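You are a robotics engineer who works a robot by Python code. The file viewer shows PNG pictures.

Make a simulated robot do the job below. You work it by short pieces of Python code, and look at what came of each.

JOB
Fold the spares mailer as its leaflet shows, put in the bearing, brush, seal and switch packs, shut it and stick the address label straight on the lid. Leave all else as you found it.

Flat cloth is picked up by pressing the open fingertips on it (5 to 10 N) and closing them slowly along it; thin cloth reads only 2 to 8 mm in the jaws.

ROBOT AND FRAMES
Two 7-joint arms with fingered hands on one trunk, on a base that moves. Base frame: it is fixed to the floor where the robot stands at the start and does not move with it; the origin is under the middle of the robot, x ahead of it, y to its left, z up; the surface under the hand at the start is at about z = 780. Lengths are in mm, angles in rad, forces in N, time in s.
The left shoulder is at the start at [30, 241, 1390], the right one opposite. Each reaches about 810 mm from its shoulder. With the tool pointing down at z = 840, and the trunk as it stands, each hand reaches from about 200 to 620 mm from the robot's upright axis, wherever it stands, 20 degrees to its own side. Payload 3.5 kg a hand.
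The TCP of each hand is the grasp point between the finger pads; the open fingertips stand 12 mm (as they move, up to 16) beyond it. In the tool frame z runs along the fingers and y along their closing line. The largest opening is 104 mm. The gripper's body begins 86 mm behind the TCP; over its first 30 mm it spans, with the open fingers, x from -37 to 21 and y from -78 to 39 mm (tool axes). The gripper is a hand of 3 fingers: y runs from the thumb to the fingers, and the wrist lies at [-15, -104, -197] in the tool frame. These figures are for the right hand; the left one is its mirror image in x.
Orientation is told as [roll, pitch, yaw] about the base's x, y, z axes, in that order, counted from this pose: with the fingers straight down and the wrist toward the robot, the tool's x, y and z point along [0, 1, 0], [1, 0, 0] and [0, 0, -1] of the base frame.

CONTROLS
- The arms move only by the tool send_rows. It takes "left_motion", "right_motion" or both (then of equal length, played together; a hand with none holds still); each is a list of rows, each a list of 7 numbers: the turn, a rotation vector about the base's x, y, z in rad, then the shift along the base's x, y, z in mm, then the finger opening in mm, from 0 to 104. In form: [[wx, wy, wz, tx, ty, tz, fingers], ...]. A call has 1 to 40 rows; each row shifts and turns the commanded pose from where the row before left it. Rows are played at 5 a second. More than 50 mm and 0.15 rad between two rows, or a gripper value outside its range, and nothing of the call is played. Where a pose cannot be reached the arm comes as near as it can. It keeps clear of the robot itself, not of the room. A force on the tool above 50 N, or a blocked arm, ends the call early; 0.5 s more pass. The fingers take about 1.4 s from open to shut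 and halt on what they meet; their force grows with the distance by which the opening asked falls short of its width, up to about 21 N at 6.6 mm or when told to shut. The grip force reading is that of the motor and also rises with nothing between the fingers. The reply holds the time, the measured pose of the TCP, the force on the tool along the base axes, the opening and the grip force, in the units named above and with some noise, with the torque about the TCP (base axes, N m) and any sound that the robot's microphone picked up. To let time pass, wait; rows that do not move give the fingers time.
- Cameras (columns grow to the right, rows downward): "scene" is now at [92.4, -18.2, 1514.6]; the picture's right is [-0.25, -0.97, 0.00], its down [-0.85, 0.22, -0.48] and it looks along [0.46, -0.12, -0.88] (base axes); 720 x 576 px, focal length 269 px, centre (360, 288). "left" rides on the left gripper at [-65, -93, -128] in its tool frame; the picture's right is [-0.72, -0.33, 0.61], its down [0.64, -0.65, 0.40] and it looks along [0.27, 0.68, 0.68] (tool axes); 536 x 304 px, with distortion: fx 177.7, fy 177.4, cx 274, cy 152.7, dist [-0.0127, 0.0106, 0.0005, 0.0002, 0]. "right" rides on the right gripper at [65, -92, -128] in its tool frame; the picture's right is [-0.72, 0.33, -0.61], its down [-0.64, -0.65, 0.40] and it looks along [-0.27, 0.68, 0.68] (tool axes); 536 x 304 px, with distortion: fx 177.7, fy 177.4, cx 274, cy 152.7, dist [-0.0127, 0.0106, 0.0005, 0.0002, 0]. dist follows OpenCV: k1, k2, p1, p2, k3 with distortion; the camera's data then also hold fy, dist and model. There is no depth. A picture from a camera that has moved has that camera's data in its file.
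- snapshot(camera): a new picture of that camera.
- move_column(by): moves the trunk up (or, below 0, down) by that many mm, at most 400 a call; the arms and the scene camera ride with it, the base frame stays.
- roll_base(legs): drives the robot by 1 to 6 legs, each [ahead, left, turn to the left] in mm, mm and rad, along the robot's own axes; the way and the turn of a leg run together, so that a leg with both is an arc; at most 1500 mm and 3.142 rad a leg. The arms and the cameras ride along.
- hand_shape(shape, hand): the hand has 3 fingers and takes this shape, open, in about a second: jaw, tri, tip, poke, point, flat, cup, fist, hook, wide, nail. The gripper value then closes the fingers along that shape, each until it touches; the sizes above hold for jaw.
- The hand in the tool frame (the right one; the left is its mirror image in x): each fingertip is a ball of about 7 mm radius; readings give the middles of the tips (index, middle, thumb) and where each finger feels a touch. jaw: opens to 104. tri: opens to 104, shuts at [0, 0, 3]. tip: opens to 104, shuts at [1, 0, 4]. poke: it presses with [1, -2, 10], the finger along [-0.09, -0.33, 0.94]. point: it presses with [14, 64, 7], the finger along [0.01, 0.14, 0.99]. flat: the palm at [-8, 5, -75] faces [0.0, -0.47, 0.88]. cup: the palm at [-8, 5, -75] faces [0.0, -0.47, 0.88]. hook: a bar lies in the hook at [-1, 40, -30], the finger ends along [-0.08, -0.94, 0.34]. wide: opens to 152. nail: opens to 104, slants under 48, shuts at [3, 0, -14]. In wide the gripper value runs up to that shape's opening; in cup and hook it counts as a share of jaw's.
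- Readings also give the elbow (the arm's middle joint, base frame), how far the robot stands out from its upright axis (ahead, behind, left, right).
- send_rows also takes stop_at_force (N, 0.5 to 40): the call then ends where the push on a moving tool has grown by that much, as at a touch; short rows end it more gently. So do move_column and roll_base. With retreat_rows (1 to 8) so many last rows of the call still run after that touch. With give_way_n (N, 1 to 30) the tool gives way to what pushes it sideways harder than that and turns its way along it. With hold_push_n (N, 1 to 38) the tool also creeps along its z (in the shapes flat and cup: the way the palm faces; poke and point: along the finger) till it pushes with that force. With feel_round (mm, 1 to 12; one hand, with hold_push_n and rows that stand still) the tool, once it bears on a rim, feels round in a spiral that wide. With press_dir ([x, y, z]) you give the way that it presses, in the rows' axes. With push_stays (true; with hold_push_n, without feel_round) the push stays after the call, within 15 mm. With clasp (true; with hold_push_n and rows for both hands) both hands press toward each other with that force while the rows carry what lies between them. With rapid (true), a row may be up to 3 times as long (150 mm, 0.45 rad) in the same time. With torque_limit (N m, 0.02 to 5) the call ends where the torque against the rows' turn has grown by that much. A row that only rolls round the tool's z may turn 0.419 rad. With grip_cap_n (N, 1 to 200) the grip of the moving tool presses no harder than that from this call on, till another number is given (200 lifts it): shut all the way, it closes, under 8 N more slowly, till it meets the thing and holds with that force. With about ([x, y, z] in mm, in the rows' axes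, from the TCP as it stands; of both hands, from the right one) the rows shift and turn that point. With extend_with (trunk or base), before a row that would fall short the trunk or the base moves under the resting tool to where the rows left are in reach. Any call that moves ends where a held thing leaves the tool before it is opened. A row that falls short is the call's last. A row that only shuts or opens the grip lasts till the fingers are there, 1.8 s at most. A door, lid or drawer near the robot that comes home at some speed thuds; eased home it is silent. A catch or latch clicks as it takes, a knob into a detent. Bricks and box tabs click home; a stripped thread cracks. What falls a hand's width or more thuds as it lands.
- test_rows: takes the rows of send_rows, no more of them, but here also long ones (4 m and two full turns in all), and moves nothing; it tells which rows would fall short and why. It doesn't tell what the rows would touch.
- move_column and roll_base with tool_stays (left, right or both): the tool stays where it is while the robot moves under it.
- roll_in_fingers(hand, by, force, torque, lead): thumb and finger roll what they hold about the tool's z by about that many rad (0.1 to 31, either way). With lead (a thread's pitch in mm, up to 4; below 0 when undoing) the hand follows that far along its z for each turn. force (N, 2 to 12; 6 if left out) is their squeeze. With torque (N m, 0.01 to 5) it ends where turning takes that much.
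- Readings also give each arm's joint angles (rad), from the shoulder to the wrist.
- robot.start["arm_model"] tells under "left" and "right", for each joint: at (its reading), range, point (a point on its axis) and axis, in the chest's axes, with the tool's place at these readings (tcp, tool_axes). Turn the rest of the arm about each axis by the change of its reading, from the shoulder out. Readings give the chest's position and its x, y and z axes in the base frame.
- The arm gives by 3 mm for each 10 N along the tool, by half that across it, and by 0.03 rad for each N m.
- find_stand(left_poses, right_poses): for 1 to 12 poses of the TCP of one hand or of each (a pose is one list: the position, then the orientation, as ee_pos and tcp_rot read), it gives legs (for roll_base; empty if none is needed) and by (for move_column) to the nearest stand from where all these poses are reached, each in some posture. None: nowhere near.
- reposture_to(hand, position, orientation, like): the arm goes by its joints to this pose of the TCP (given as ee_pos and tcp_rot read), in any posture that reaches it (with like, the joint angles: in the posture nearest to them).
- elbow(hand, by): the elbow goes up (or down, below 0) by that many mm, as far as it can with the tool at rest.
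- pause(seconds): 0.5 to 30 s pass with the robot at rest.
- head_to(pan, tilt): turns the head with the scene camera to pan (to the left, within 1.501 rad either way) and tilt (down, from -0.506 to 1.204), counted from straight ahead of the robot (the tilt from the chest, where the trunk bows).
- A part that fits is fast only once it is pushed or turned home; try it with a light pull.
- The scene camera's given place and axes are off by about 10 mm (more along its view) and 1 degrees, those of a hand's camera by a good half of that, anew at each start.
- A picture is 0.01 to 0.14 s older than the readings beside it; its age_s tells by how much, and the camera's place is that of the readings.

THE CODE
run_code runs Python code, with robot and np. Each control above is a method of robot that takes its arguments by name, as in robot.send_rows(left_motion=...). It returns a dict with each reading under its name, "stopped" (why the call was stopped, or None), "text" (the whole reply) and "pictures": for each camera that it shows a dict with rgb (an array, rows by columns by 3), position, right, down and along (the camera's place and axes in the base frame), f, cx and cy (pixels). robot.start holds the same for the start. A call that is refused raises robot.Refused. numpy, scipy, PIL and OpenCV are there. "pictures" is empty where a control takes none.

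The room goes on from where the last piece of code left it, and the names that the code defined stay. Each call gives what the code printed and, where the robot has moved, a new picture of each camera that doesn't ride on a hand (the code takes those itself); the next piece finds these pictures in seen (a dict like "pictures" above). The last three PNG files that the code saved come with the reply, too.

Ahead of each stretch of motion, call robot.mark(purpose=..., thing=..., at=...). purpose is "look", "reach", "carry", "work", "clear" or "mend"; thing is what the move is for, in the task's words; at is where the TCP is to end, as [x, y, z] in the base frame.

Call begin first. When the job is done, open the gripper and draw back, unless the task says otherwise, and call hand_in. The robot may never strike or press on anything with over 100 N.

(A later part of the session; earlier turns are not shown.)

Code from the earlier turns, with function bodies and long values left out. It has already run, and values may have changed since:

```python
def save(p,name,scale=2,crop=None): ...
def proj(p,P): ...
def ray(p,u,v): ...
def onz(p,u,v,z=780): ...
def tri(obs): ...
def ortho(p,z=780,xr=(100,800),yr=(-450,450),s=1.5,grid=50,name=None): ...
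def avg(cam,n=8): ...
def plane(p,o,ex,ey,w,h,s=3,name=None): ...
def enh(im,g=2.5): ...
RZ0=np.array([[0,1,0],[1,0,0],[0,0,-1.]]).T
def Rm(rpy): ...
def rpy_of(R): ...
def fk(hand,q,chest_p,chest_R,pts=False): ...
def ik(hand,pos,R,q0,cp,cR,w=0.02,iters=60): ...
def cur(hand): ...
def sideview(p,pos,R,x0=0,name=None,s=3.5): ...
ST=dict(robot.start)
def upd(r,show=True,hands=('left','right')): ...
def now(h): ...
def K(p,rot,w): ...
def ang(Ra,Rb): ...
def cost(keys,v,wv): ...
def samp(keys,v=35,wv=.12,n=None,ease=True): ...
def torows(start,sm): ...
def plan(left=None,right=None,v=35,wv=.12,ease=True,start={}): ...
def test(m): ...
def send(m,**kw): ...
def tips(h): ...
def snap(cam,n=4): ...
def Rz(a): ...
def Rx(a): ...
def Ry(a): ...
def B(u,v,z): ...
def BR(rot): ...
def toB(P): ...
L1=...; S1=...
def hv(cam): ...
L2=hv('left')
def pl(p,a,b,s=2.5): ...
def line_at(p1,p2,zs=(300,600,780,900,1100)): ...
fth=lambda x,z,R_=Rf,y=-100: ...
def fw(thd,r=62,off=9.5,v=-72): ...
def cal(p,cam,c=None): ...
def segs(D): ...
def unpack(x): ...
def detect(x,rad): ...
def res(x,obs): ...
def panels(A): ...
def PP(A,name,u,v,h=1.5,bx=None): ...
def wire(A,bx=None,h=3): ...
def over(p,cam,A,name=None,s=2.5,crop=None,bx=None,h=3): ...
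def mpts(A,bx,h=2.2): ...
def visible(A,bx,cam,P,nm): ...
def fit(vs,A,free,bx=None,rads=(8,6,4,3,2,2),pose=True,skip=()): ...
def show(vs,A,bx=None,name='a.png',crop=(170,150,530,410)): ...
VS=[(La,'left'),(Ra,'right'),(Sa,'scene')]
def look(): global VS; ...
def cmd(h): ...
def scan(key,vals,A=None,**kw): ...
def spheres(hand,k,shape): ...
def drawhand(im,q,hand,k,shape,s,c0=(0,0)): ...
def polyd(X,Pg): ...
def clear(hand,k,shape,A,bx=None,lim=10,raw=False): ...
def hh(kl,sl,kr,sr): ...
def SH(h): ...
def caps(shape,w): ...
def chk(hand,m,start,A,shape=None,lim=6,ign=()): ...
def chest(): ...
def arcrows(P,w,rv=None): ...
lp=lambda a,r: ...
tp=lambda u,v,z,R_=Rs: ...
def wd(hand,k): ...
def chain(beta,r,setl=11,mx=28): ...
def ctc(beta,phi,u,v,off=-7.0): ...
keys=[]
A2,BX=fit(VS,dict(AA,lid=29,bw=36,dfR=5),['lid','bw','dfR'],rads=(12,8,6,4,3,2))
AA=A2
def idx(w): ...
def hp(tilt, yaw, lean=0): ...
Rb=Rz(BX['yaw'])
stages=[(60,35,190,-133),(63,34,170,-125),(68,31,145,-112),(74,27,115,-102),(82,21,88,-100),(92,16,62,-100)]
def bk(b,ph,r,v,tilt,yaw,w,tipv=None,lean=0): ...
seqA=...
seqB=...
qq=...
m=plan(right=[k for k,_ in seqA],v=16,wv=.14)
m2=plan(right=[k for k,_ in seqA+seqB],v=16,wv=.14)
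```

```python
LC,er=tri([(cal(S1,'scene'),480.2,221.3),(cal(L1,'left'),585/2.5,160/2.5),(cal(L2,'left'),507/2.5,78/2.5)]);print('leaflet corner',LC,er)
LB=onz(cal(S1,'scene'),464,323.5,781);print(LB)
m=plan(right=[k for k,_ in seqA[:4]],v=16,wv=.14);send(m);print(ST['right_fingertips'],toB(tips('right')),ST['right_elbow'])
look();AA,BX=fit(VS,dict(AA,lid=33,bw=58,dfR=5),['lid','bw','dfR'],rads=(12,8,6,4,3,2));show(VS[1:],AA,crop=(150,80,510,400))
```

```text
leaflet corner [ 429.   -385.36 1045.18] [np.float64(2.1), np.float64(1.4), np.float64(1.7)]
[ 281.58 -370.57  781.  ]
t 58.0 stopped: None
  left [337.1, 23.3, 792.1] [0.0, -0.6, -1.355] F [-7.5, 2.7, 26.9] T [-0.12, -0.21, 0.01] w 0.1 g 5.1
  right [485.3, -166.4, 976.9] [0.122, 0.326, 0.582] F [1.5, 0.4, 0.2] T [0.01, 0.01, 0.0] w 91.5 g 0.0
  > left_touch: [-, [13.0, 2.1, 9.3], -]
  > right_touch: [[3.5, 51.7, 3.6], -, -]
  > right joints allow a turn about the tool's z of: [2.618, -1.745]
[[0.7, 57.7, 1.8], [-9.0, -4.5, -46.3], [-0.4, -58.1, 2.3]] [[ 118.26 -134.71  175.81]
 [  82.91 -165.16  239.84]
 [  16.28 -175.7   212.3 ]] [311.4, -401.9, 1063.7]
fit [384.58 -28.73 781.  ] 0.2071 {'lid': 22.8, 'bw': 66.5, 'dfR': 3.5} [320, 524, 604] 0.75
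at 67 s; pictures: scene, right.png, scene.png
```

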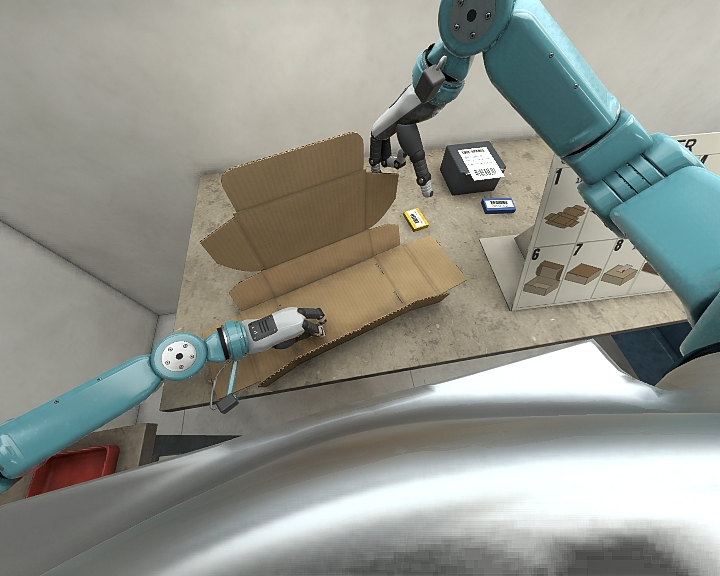

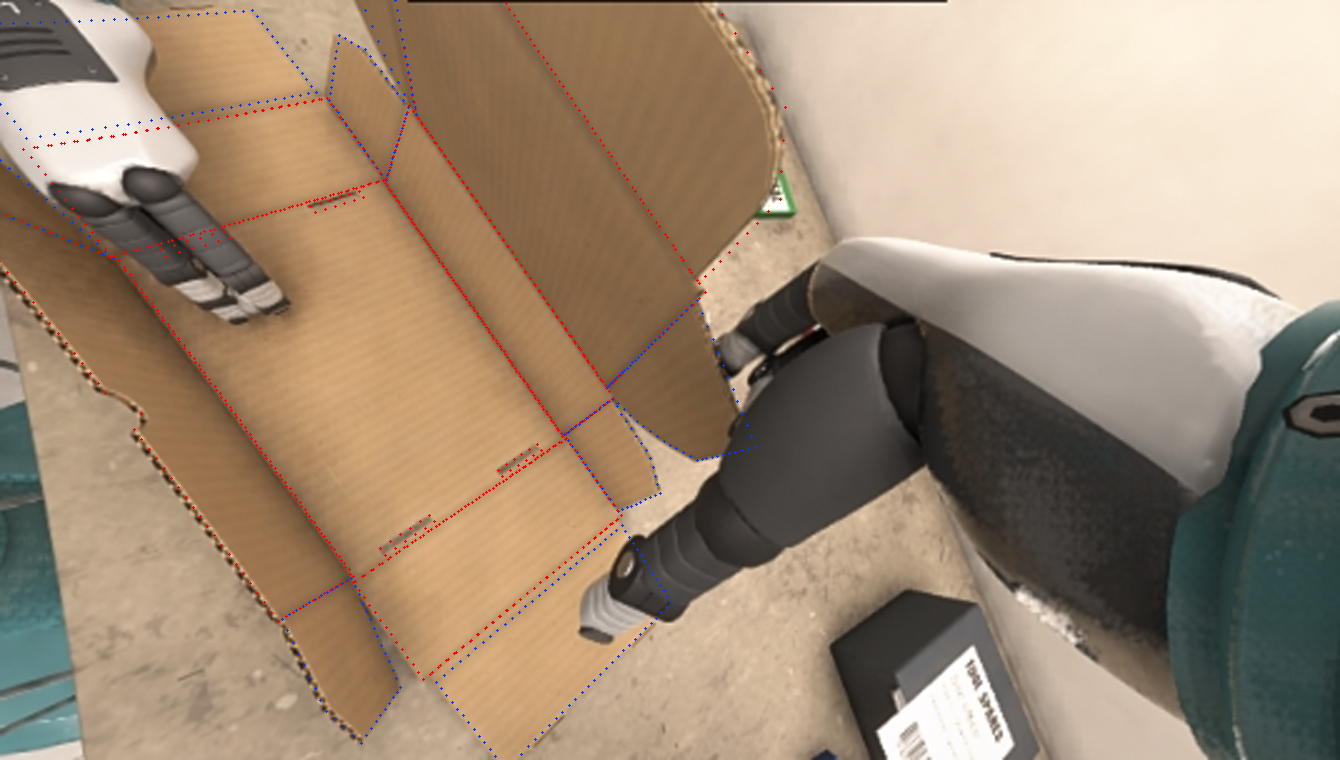

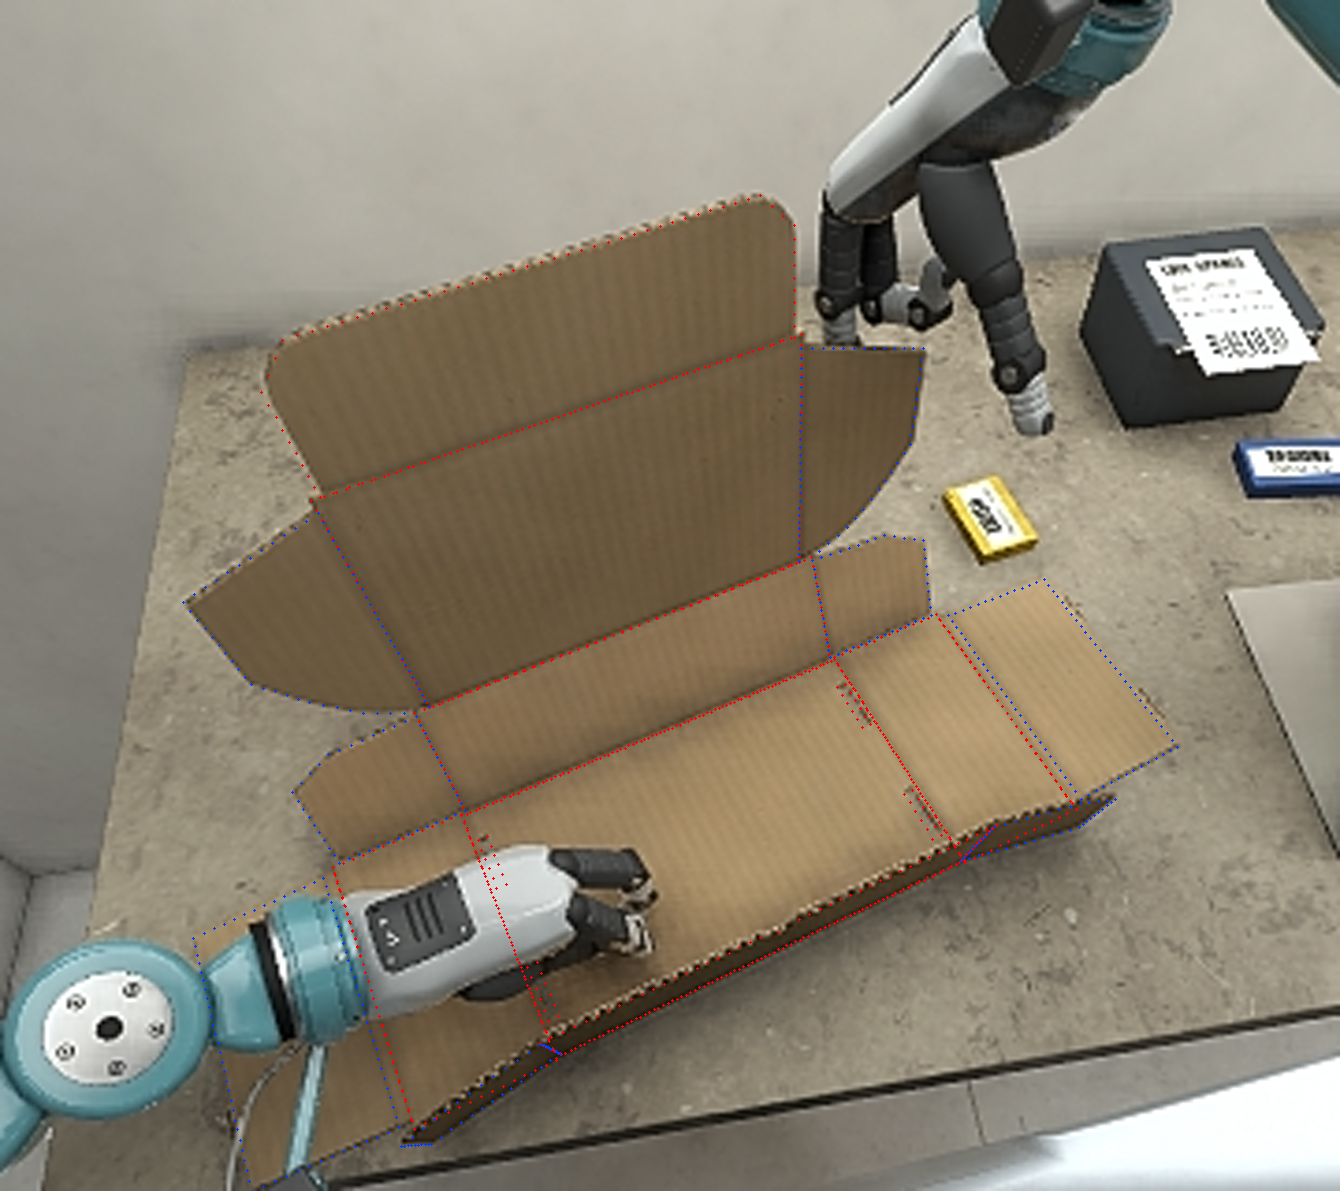

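```python
Rb=Rz(BX['yaw'])
_idx=idx
def idx(w): return np.array([2.5,57.7,2.0])
seq=[bk(68,23,181,-135,22,50,100),bk(70,23,176,-133,22,80,100),bk(73,22,158,-120,22,85,100),bk(77,21,135,-106,22,85,100),bk(81,19,110,-100,21,85,100),bk(86,17,86,-98,20,88,100),bk(94,14,62,-98,18,90,100)]
for k,A_ in seq: print(toB(k[0]),wd('right',k),clear('right',k,'nail',A_,lim=8))
m=plan(right=[k for k,_ in seq],v=20,wv=.14);test(m)
robot.mark(purpose='work',thing='back wall of the mailer',at=[float(x) for x in seq[-1][0][0]])
send(m);print(ST['right_fingertips'],toB(tips('right')),ST['right_elbow'])
look();AA,BX=fit(VS,dict(AA,lid=12,bw=94,dfR=3),['lid','bw','dfR'],rads=(12,8,6,4,3,2));show(VS,AA,crop=(150,80,510,400))
```

```text
[  75.1  -181.36  192.3 ] 462.4 {'dfR': (-4.4, [6, 57, 3])}
[  94.99 -190.82  177.93] 535.4 {'dfR': (-4.7, [6, 57, 3])}
[  95.12 -178.31  159.37] 541.8 {'lid': (3.5, [6, 57, 3]), 'dfR': (-4.6, [6, 57, 3])}
[  89.88 -163.7   137.88] 535.5 {'lid': (-4.6, [6, 57, 3]), 'dfR': (-3.6, [6, 57, 3])}
[  86.99 -157.7   114.12] 531.7 {'lid': (-4.6, [6, 57, 3]), 'dfR': (1.3, [6, 57, 3])}
[  86.89 -155.75   90.39] 537.6 {'bw': (6.2, [6, 57, 3]), 'lid': (-4.5, [6, 57, 3]), 'dfR': (3.0, [6, 57, 3])}
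[  82.45 -155.7    65.  ] 536.3 {'bw': (-4.6, [6, 57, 3]), 'lid': (-1.4, [6, 58, -4]), 'dfR': (5.8, [6, 58, -4])}
15 rows: every row is in reach
right fingertips at the last pose, as now bent (base frame): [[487.0, -115.0, 843.0], [522.0, -163.0, 888.0], [510.0, -221.0, 845.0]]
t 72.7 stopped: None
  left [337.3, 23.2, 792.1] [0.0, -0.6, -1.355] F [-7.4, 3.1, 27.2] T [-0.09, -0.22, 0.01] w 0.1 g 4.9
  right [500.6, -163.2, 846.7] [0.311, -0.001, 1.775] F [4.0, 0.7, 1.2] T [0.1, 0.0, -0.19] w 91.6 g 0.1
  > left_touch: [-, [13.3, 1.8, 9.9], -]
  > right_touch: [[4.7, 50.7, 5.8], -, -]
  > right joints allow a turn about the tool's z of: [3.84, -0.524]
[[-0.4, 50.8, 3.7], [-9.0, -4.5, -46.3], [-0.4, -58.1, 2.3]] [[  85.28 -104.65   62.11]
 [ 108.61 -160.06  107.02]
 [  85.4  -213.55   63.33]] [330.5, -341.2, 1034.8]
fit [385.25 -29.52 781.  ] 0.2065 {'lid': 12.9, 'bw': 89.9, 'dfR': 1.5} [339, 364, 633] 0.57
at 81 s; pictures: scene, left.png, right.png, scene.png
```

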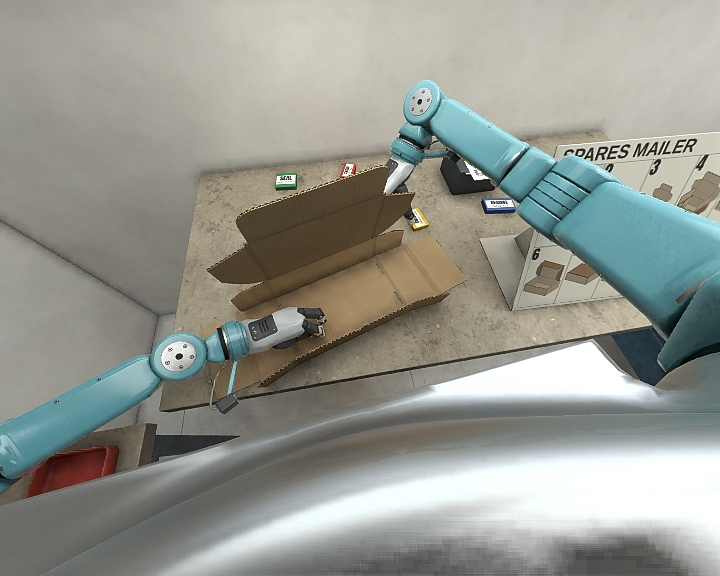

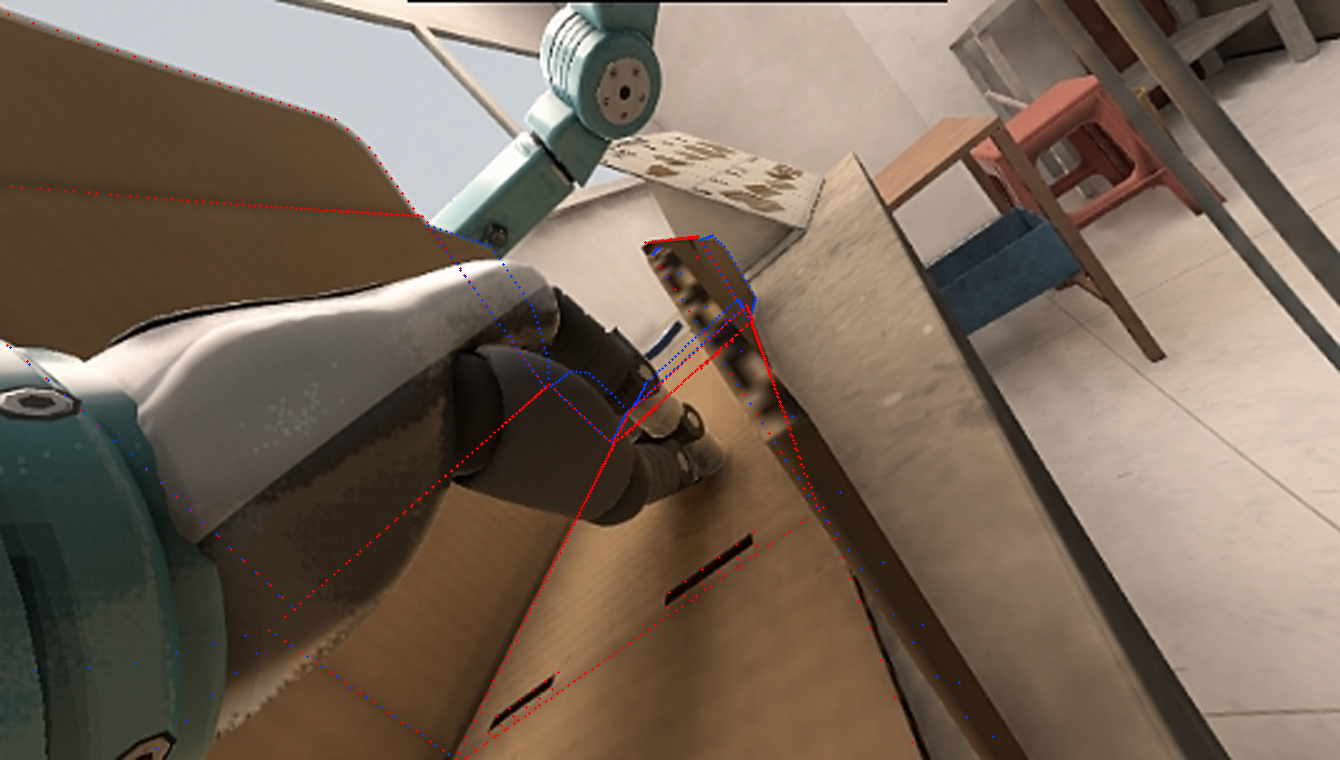

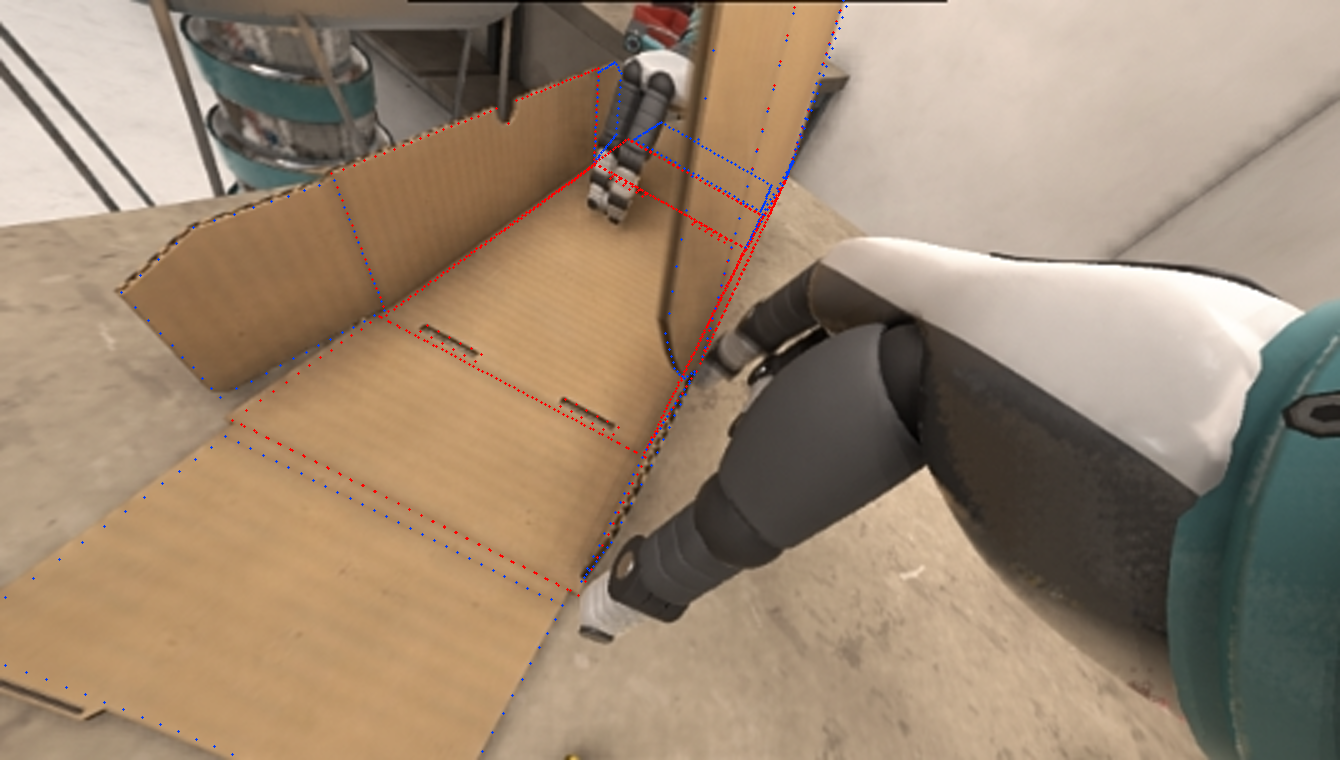

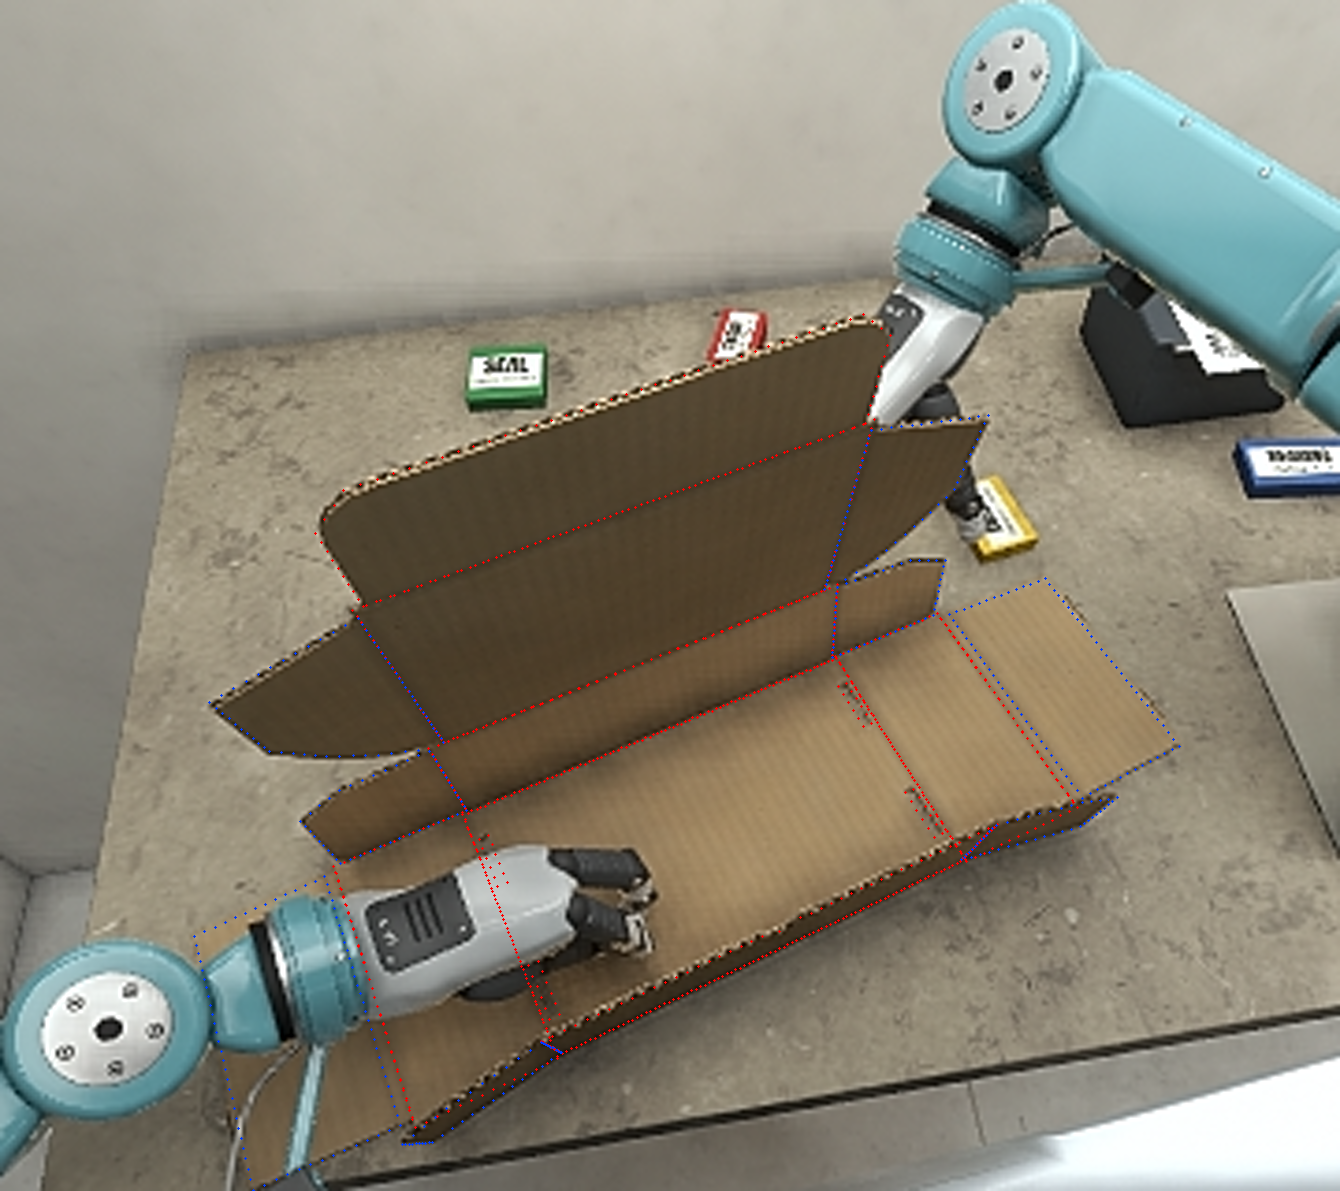

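```python
Rb=Rz(BX['yaw'])
def idx(w): return np.array([0,52,3.7])
seq=[bk(b,10,61,-100,t,90,100) for b,t in((100,16),(110,13),(120,10),(130,7),(141,4))]
for k,A_ in seq: print(toB(k[0]),wd('right',k),clear('right',k,'nail',A_,lim=8))
cr=cmd('right');m=plan(right=[k for k,_ in seq],v=6,start={'right':cr});test(m)
send(m,stop_at_force=8);print(ST['right_fingertips'],toB(tips('right')),ST['right_elbow'])
upd(robot.pause(seconds=1.0))
look();A2,B2=fit(VS,dict(AA,lid=-5,bw=135,dfR=2,beL=-10,beR=-10,dfL=-10),['lid','bw','beL','beR','dfL'],rads=(12,8,6,4,3,2));show(VS,A2,B2,crop=(150,130,510,450))
```

```text
[  74.11 -152.     66.43] 519.9 {'bw': (-6.1, [6, 57, 3]), 'lid': (-3.0, [6, 58, -4])}
[  63.32 -152.     64.99] 500.1 {'bw': (-5.7, [6, 57, 3]), 'lid': (-1.9, [6, 58, -4])}
[  52.94 -152.     61.72] 481.2 {'bw': (-5.2, [6, 57, 3]), 'lid': (-0.6, [6, 58, -4])}
[  43.29 -152.     56.72] 463.7 {'bw': (-4.6, [6, 57, 3]), 'lid': (-0.4, [6, 57, 3])}
[  33.87 -152.     49.41] 447.3 {'bw': (-3.9, [6, 57, 3]), 'lid': (-0.5, [6, 57, 3])}
11 rows: every row is in reach
right fingertips at the last pose, as now bent (base frame): [[439.0, -124.0, 825.0], [462.0, -172.0, 876.0], [461.0, -227.0, 828.0]]
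t 87.2 stopped: stopped in row 11 (right hand): the force on the tool changed by as much as was asked; the commanded pose now lies on the row's line, as far along as the tool got
  left [337.3, 23.2, 792.0] [0.005, -0.604, -1.354] F [-6.8, 4.1, 26.8] T [-0.2, -0.31, 0.09] w 0.1 g 5.0
  right [459.1, -169.3, 838.0] [0.084, -0.005, 1.762] F [4.6, -0.8, 3.9] T [0.2, -0.04, -0.25] w 91.6 g 0.1
  > left_touch: [-, [12.5, 3.6, 9.4], -]
  > right_touch: [[4.0, 54.3, 11.3], -, -]
  > right joints allow a turn about the tool's z of: [2.269, -2.269]
  > stopped in row 11 (right hand): the force on the tool changed by as much as was asked; the commanded pose now lies on the row's line, as far along as the tool got
[[0.2, 48.5, 4.5], [-9.0, -4.5, -46.3], [-0.4, -58.1, 2.3]] [[  43.79 -103.43   52.78]
 [  56.4  -156.88  102.36]
 [  42.94 -210.04   54.38]] [273.3, -411.0, 1010.4]
t 88.6 stopped: None
  left [337.3, 23.2, 792.0] [0.005, -0.604, -1.354] F [-6.7, 2.7, 26.7] T [-0.21, -0.32, 0.1] w 0.1 g 5.7
  right [458.8, -169.1, 838.4] [0.082, 0.0, 1.77] F [5.4, -0.5, 2.3] T [0.11, -0.01, -0.23] w 91.6 g 0.0
  > left_mean force: [-7.16, 2.9, 26.36]
  > left_touch: [-, [13.1, 3.2, 10.0], -]
  > right_mean force: [5.09, -0.54, 2.96]
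  > right_touch: [[3.1, 53.7, 10.8], -, -]
fit [385.31 -29.38 781.  ] 0.2044 {'lid': 2.7, 'bw': 128.1, 'beL': -1.6, 'beR': -0.7, 'dfL': -10.3} [369, 351, 538] 0.6
at 97 s; pictures: scene, left.png, right.png, scene.png
```

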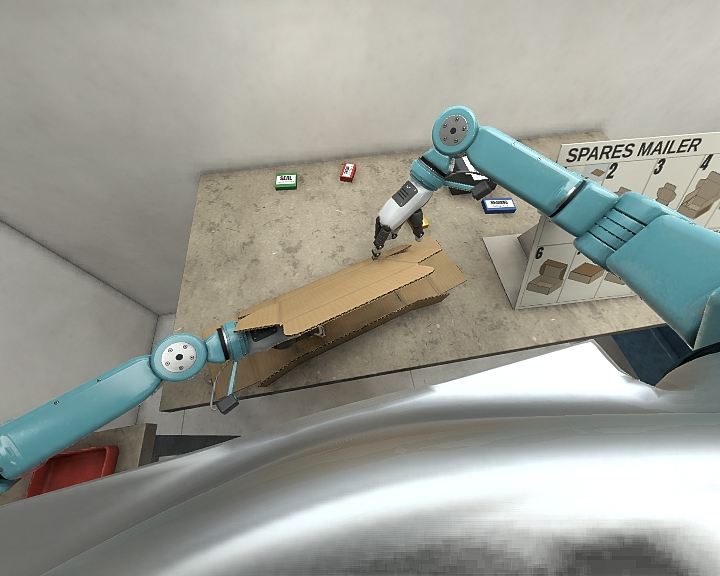

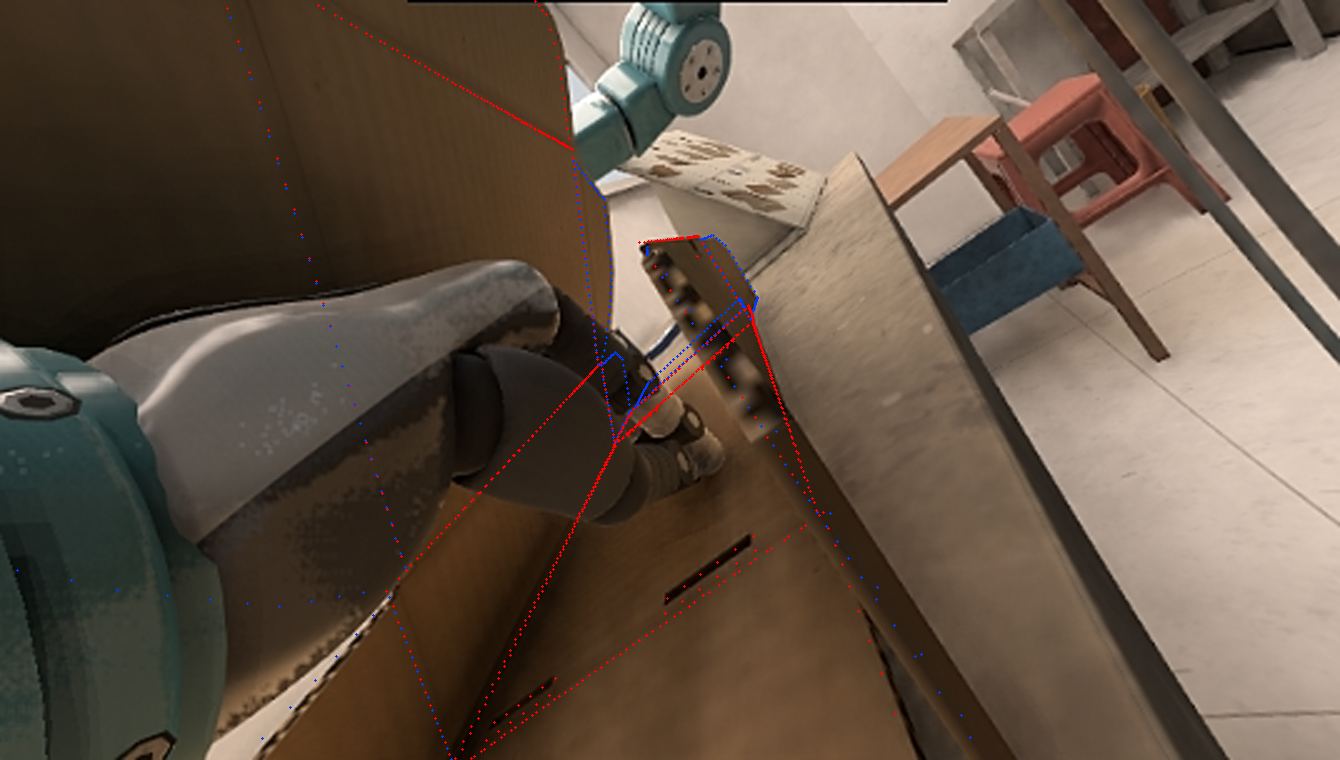

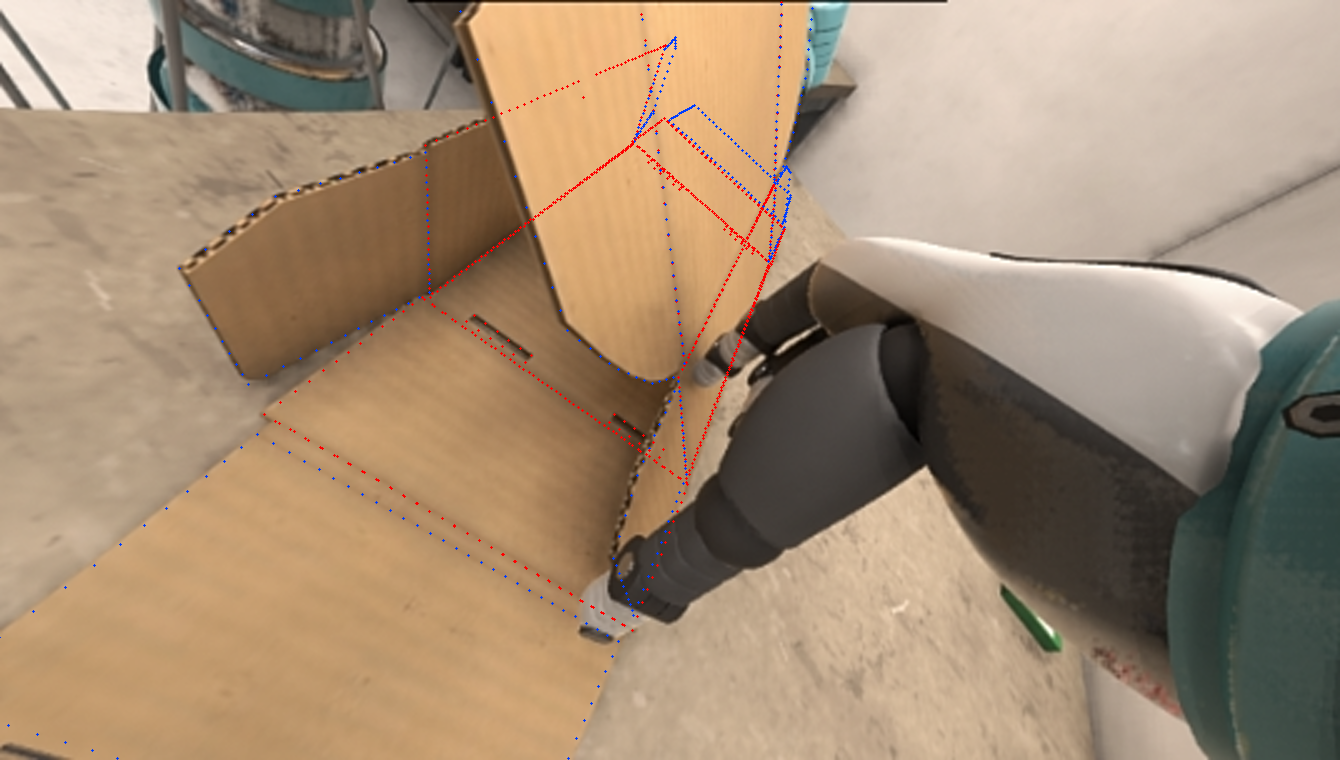

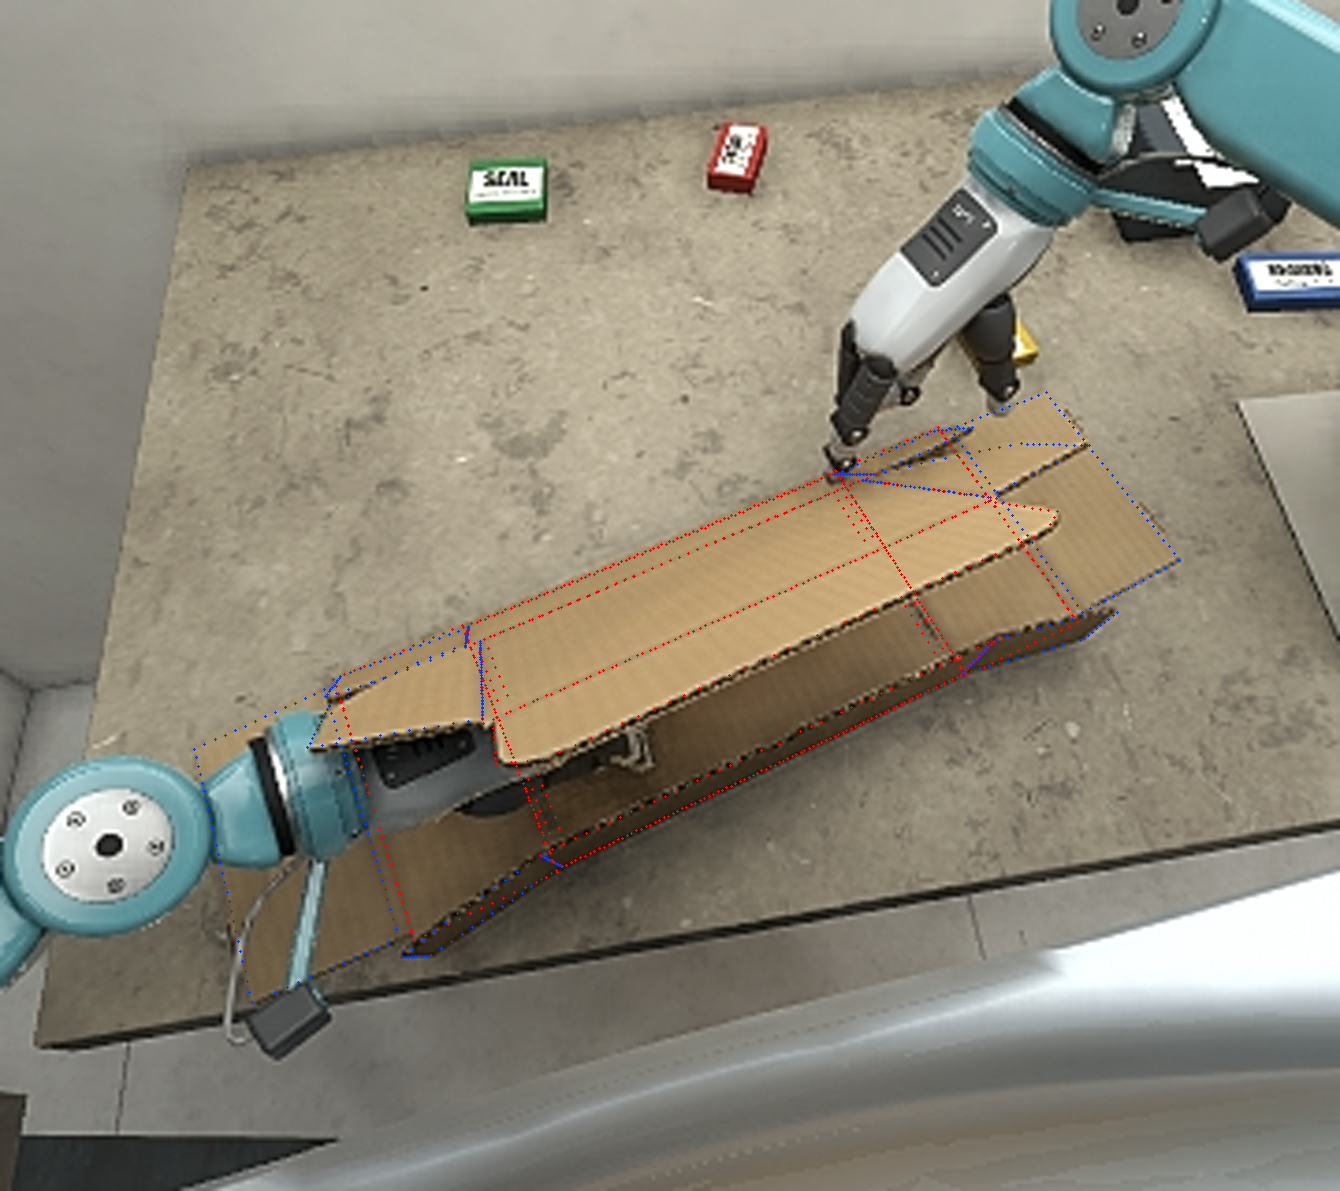

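```python
n_=Rb@np.array([-np.cos(np.radians(43)),0,-np.sin(np.radians(43))])
rows=[[0,0,0,*(n_*s),100] for s in (4,4,3,2.5)]+[[0,0,0,0,0,0,100]]*2
upd(robot.send_rows(right_motion=rows,stop_at_force=12));print(ST['right_fingertips'],toB(tips('right')),ST['right_elbow'])
look();A2,B2=fit(VS,dict(A2,lid=-8,bw=137,beL=-10,beR=-10,dfL=-15),['lid','bw','beL','beR','dfL'],rads=(8,6,4,3,2));show(VS[1:2],A2,B2)
```

```text
t 101.0 stopped: None
  left [336.6, 22.3, 792.8] [0.007, -0.608, -1.354] F [-7.5, 1.8, 29.0] T [-0.28, -0.4, 0.06] w 0.1 g 4.4
  right [450.6, -169.6, 832.8] [0.077, -0.018, 1.765] F [7.3, 0.2, 11.1] T [0.59, 0.05, -0.41] w 90.2 g 0.0
  > left_mean force: [-7.81, 2.09, 27.98]
  > left_touch: [-, [13.1, 2.0, 10.7], -]
  > right_mean force: [7.56, -0.21, 11.64]
  > right_touch: [[1.9, 52.8, 11.3], -, -]
  > right joints allow a turn about the tool's z of: [2.269, -2.269]
[[-1.0, 48.1, 4.6], [-9.0, -4.5, -46.3], [-0.4, -58.1, 2.3]] [[  36.48 -102.34   48.  ]
 [  47.71 -155.98   97.18]
 [  34.75 -208.55   48.43]] [264.0, -415.4, 1008.4]
fit [385.34 -30.17 781.  ] 0.2025 {'lid': -10.2, 'bw': 135.8, 'beL': -6.3, 'beR': -6.0, 'dfL': -13.1} [427, 355, 532] 0.65
at 110 s; pictures: scene, right.png
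```

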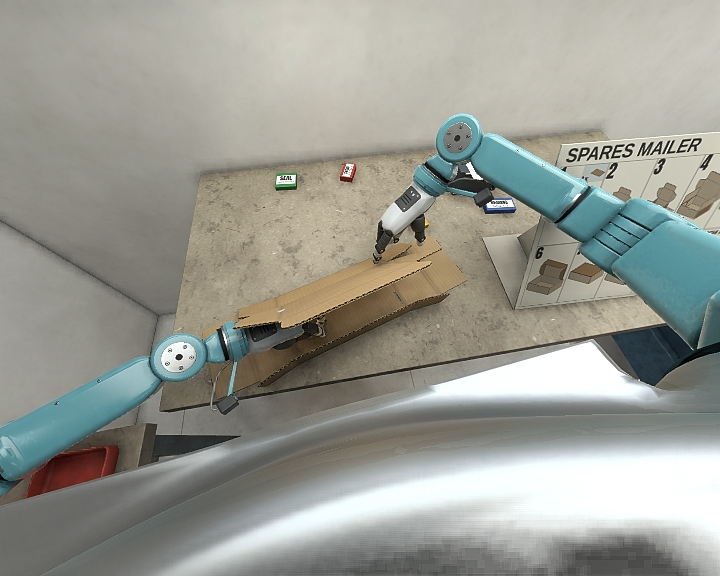

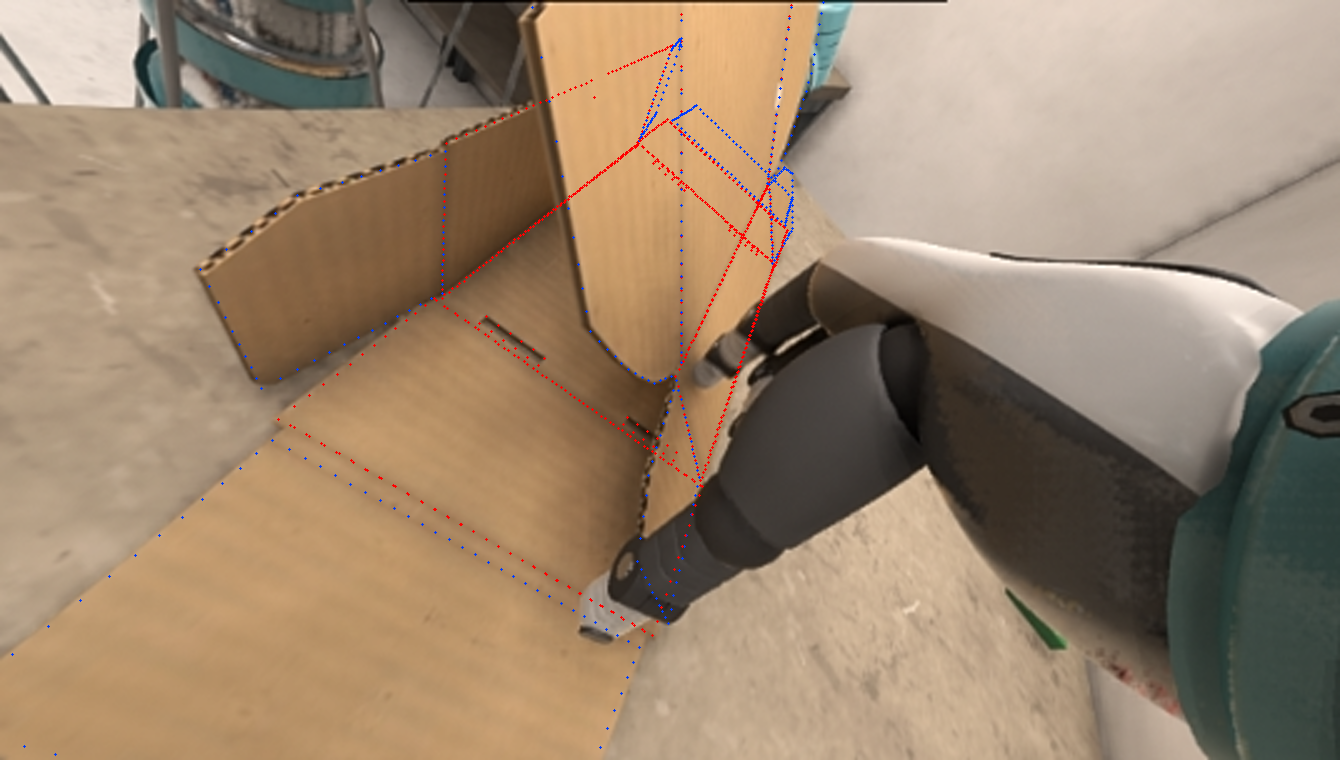

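```python
BX=B2;Rb=Rz(BX['yaw'])
def idx(w): return np.array([0.5,55,3])
def leaf(P): # distance of points to the leaflet's left part
    e_=np.array([-.075,-.997,0]);u_=(LC-LB);Lh=np.linalg.norm(u_);u_=u_/Lh;d_=P-LB;a=np.clip(d_@e_,0,430);b=np.clip(d_@u_,0,Lh)
    return np.linalg.norm(d_-a[:,None]*e_-b[:,None]*u_,axis=1)
def armchk(hand,keys,shape=None,q=None):
    q=np.array(ST[hand+'_joint angles']) if q is None else q;o=[]
    for k in keys:
        q,e1,e2=ik(hand,k[0],k[1],q,*chest());P=fk(hand,q,*chest(),True)[2];S_,Rr,_=spheres(hand,k,shape or SH(hand))
        fa=P[3]+np.linspace(0,1,12)[:,None]*(P[5]-P[3])
        o.append((wd(hand,k),round(float(min((leaf(S_)-Rr).min(),(leaf(fa)-42).min())))))
    return o
seq=[bk(b,l,r,v,t,y,100) for b,l,r,v,t,y in((120,3,60,-101,10,90),(100,5,60,-102,17,85),(84,5,58,-104,24,76),(70,5,56,-108,29,68))]
for k,A_ in seq: print(toB(k[0]),clear('right',k,'nail',A_,lim=8))
print(armchk('right',[k for k,_ in seq]))
cr=cmd('right');m=plan(right=[k for k,_ in seq],v=16,start={'right':cr});test(m)
```

```text
[  53.81 -156.     60.08] {'bw': (-5.2, [6, 57, 3]), 'lid': (-0.1, [6, 58, -4]), 'dfR': (6.2, [6, 58, -4])}
[  70.04 -156.83   66.02] {'bw': (-5.7, [6, 57, 3]), 'lid': (-1.6, [6, 58, -4]), 'dfR': (5.0, [6, 58, -4])}
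[  79.33 -157.49   66.35] {'bw': (-5.6, [6, 57, 3]), 'lid': (-1.9, [7, 59, -12]), 'dfR': (-0.4, [6, -26, -72])}
[  86.34 -159.18   63.95] {'bw': (-5.3, [6, 57, 3]), 'lid': (-3.3, [7, 59, -12]), 'beR': (5.3, [6, 57, 3]), 'dfR': (-10.8, [6, -22, -78])}
[(482.8, 6), (511.3, 13), (527.4, 19), (537.4, 25)]
8 rows: every row is in reach
right fingertips at the last pose, as now bent (base frame): [[505.0, -123.0, 831.0], [532.0, -169.0, 882.0], [495.0, -226.0, 854.0]]
at 113 s; pictures: scene
```

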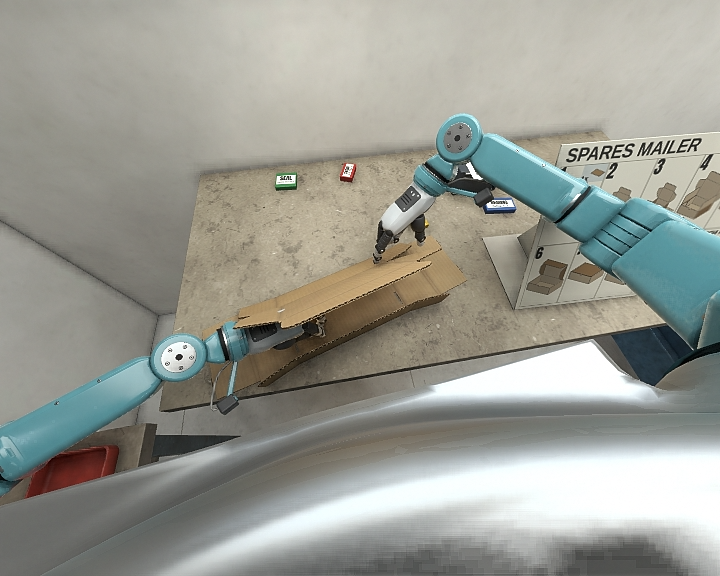

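```python
seq=[bk(b,l,r,v,t,y,100) for b,l,r,v,t,y in((120,3,60,-100,10,89),(100,5,56,-101,16,84),(84,5,48,-104,22,78),(70,5,38,-109,26,74))]
for k,A_ in seq: print(toB(k[0]),clear('right',k,'nail',A_,lim=8))
print(armchk('right',[now('right')]+[k for k,_ in seq]))
m=plan(right=[k for k,_ in seq],v=14,start={'right':cr})
robot.mark(purpose='clear',thing='back wall of the mailer',at=[float(x) for x in seq[-1][0][0]])
send(m);print(ST['right_fingertips'],toB(tips('right')),ST['right_elbow'])
look();AA,BX=fit(VS,dict(AA,lid=3,bw=75,dfR=2,dfL=-5,beL=-3,beR=-3),['lid','bw','dfR','dfL','beL','beR'],rads=(12,8,6,4,3,2));show(VS[1:],AA,crop=(150,80,570,400))
```

```text
[  52.86 -155.     60.25] {'bw': (-5.2, [6, 57, 3]), 'lid': (-0.1, [6, 58, -4]), 'dfR': (7.1, [6, 58, -4])}
[  69.74 -155.75   62.28] {'bw': (-5.7, [6, 57, 3]), 'lid': (-0.4, [7, 59, -12]), 'dfR': (7.1, [7, 59, -12])}
[  79.75 -157.9    55.34] {'bw': (-5.8, [6, 57, 3]), 'lid': (-0.7, [7, 59, -18]), 'dfR': (0.7, [6, -22, -78])}
[  84.47 -162.01   43.77] {'bw': (-5.7, [6, 57, 3]), 'lid': (-5.1, [8, 54, -42]), 'beR': (-0.6, [-10, 0, -33]), 'dfR': (-10.1, [8, 30, -76])}
[(449.3, 7), (480.0, 7), (506.7, 12), (527.8, 18), (542.6, 24)]
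t 115.1 stopped: None
  left [336.8, 22.3, 792.8] [0.005, -0.604, -1.356] F [-6.9, 1.3, 27.5] T [-0.13, -0.25, -0.04] w 0.1 g 5.3
  right [501.8, -171.5, 822.7] [0.448, 0.137, 1.539] F [-0.6, 0.0, 0.2] T [0.01, 0.02, -0.03] w 95.7 g 0.2
  > left_touch: [-, [13.6, 3.1, 10.4], -]
  > right joints allow a turn about the tool's z of: [3.142, -0.175]
[[0.0, 57.0, 3.5], [-9.0, -4.5, -46.3], [-0.4, -58.1, 2.3]] [[  97.2  -107.01   30.79]
 [ 113.23 -167.71   79.79]
 [  71.62 -218.     47.41]] [330.5, -332.9, 1032.2]
fit [385.21 -29.65 781.  ] 0.2055 {'lid': -1.1, 'bw': 76.3, 'dfR': 2.4, 'dfL': -1.1, 'beL': -1.6, 'beR': -2.4} [278, 482, 633] 0.53
at 115 s; pictures: scene, right.png, scene.png
```

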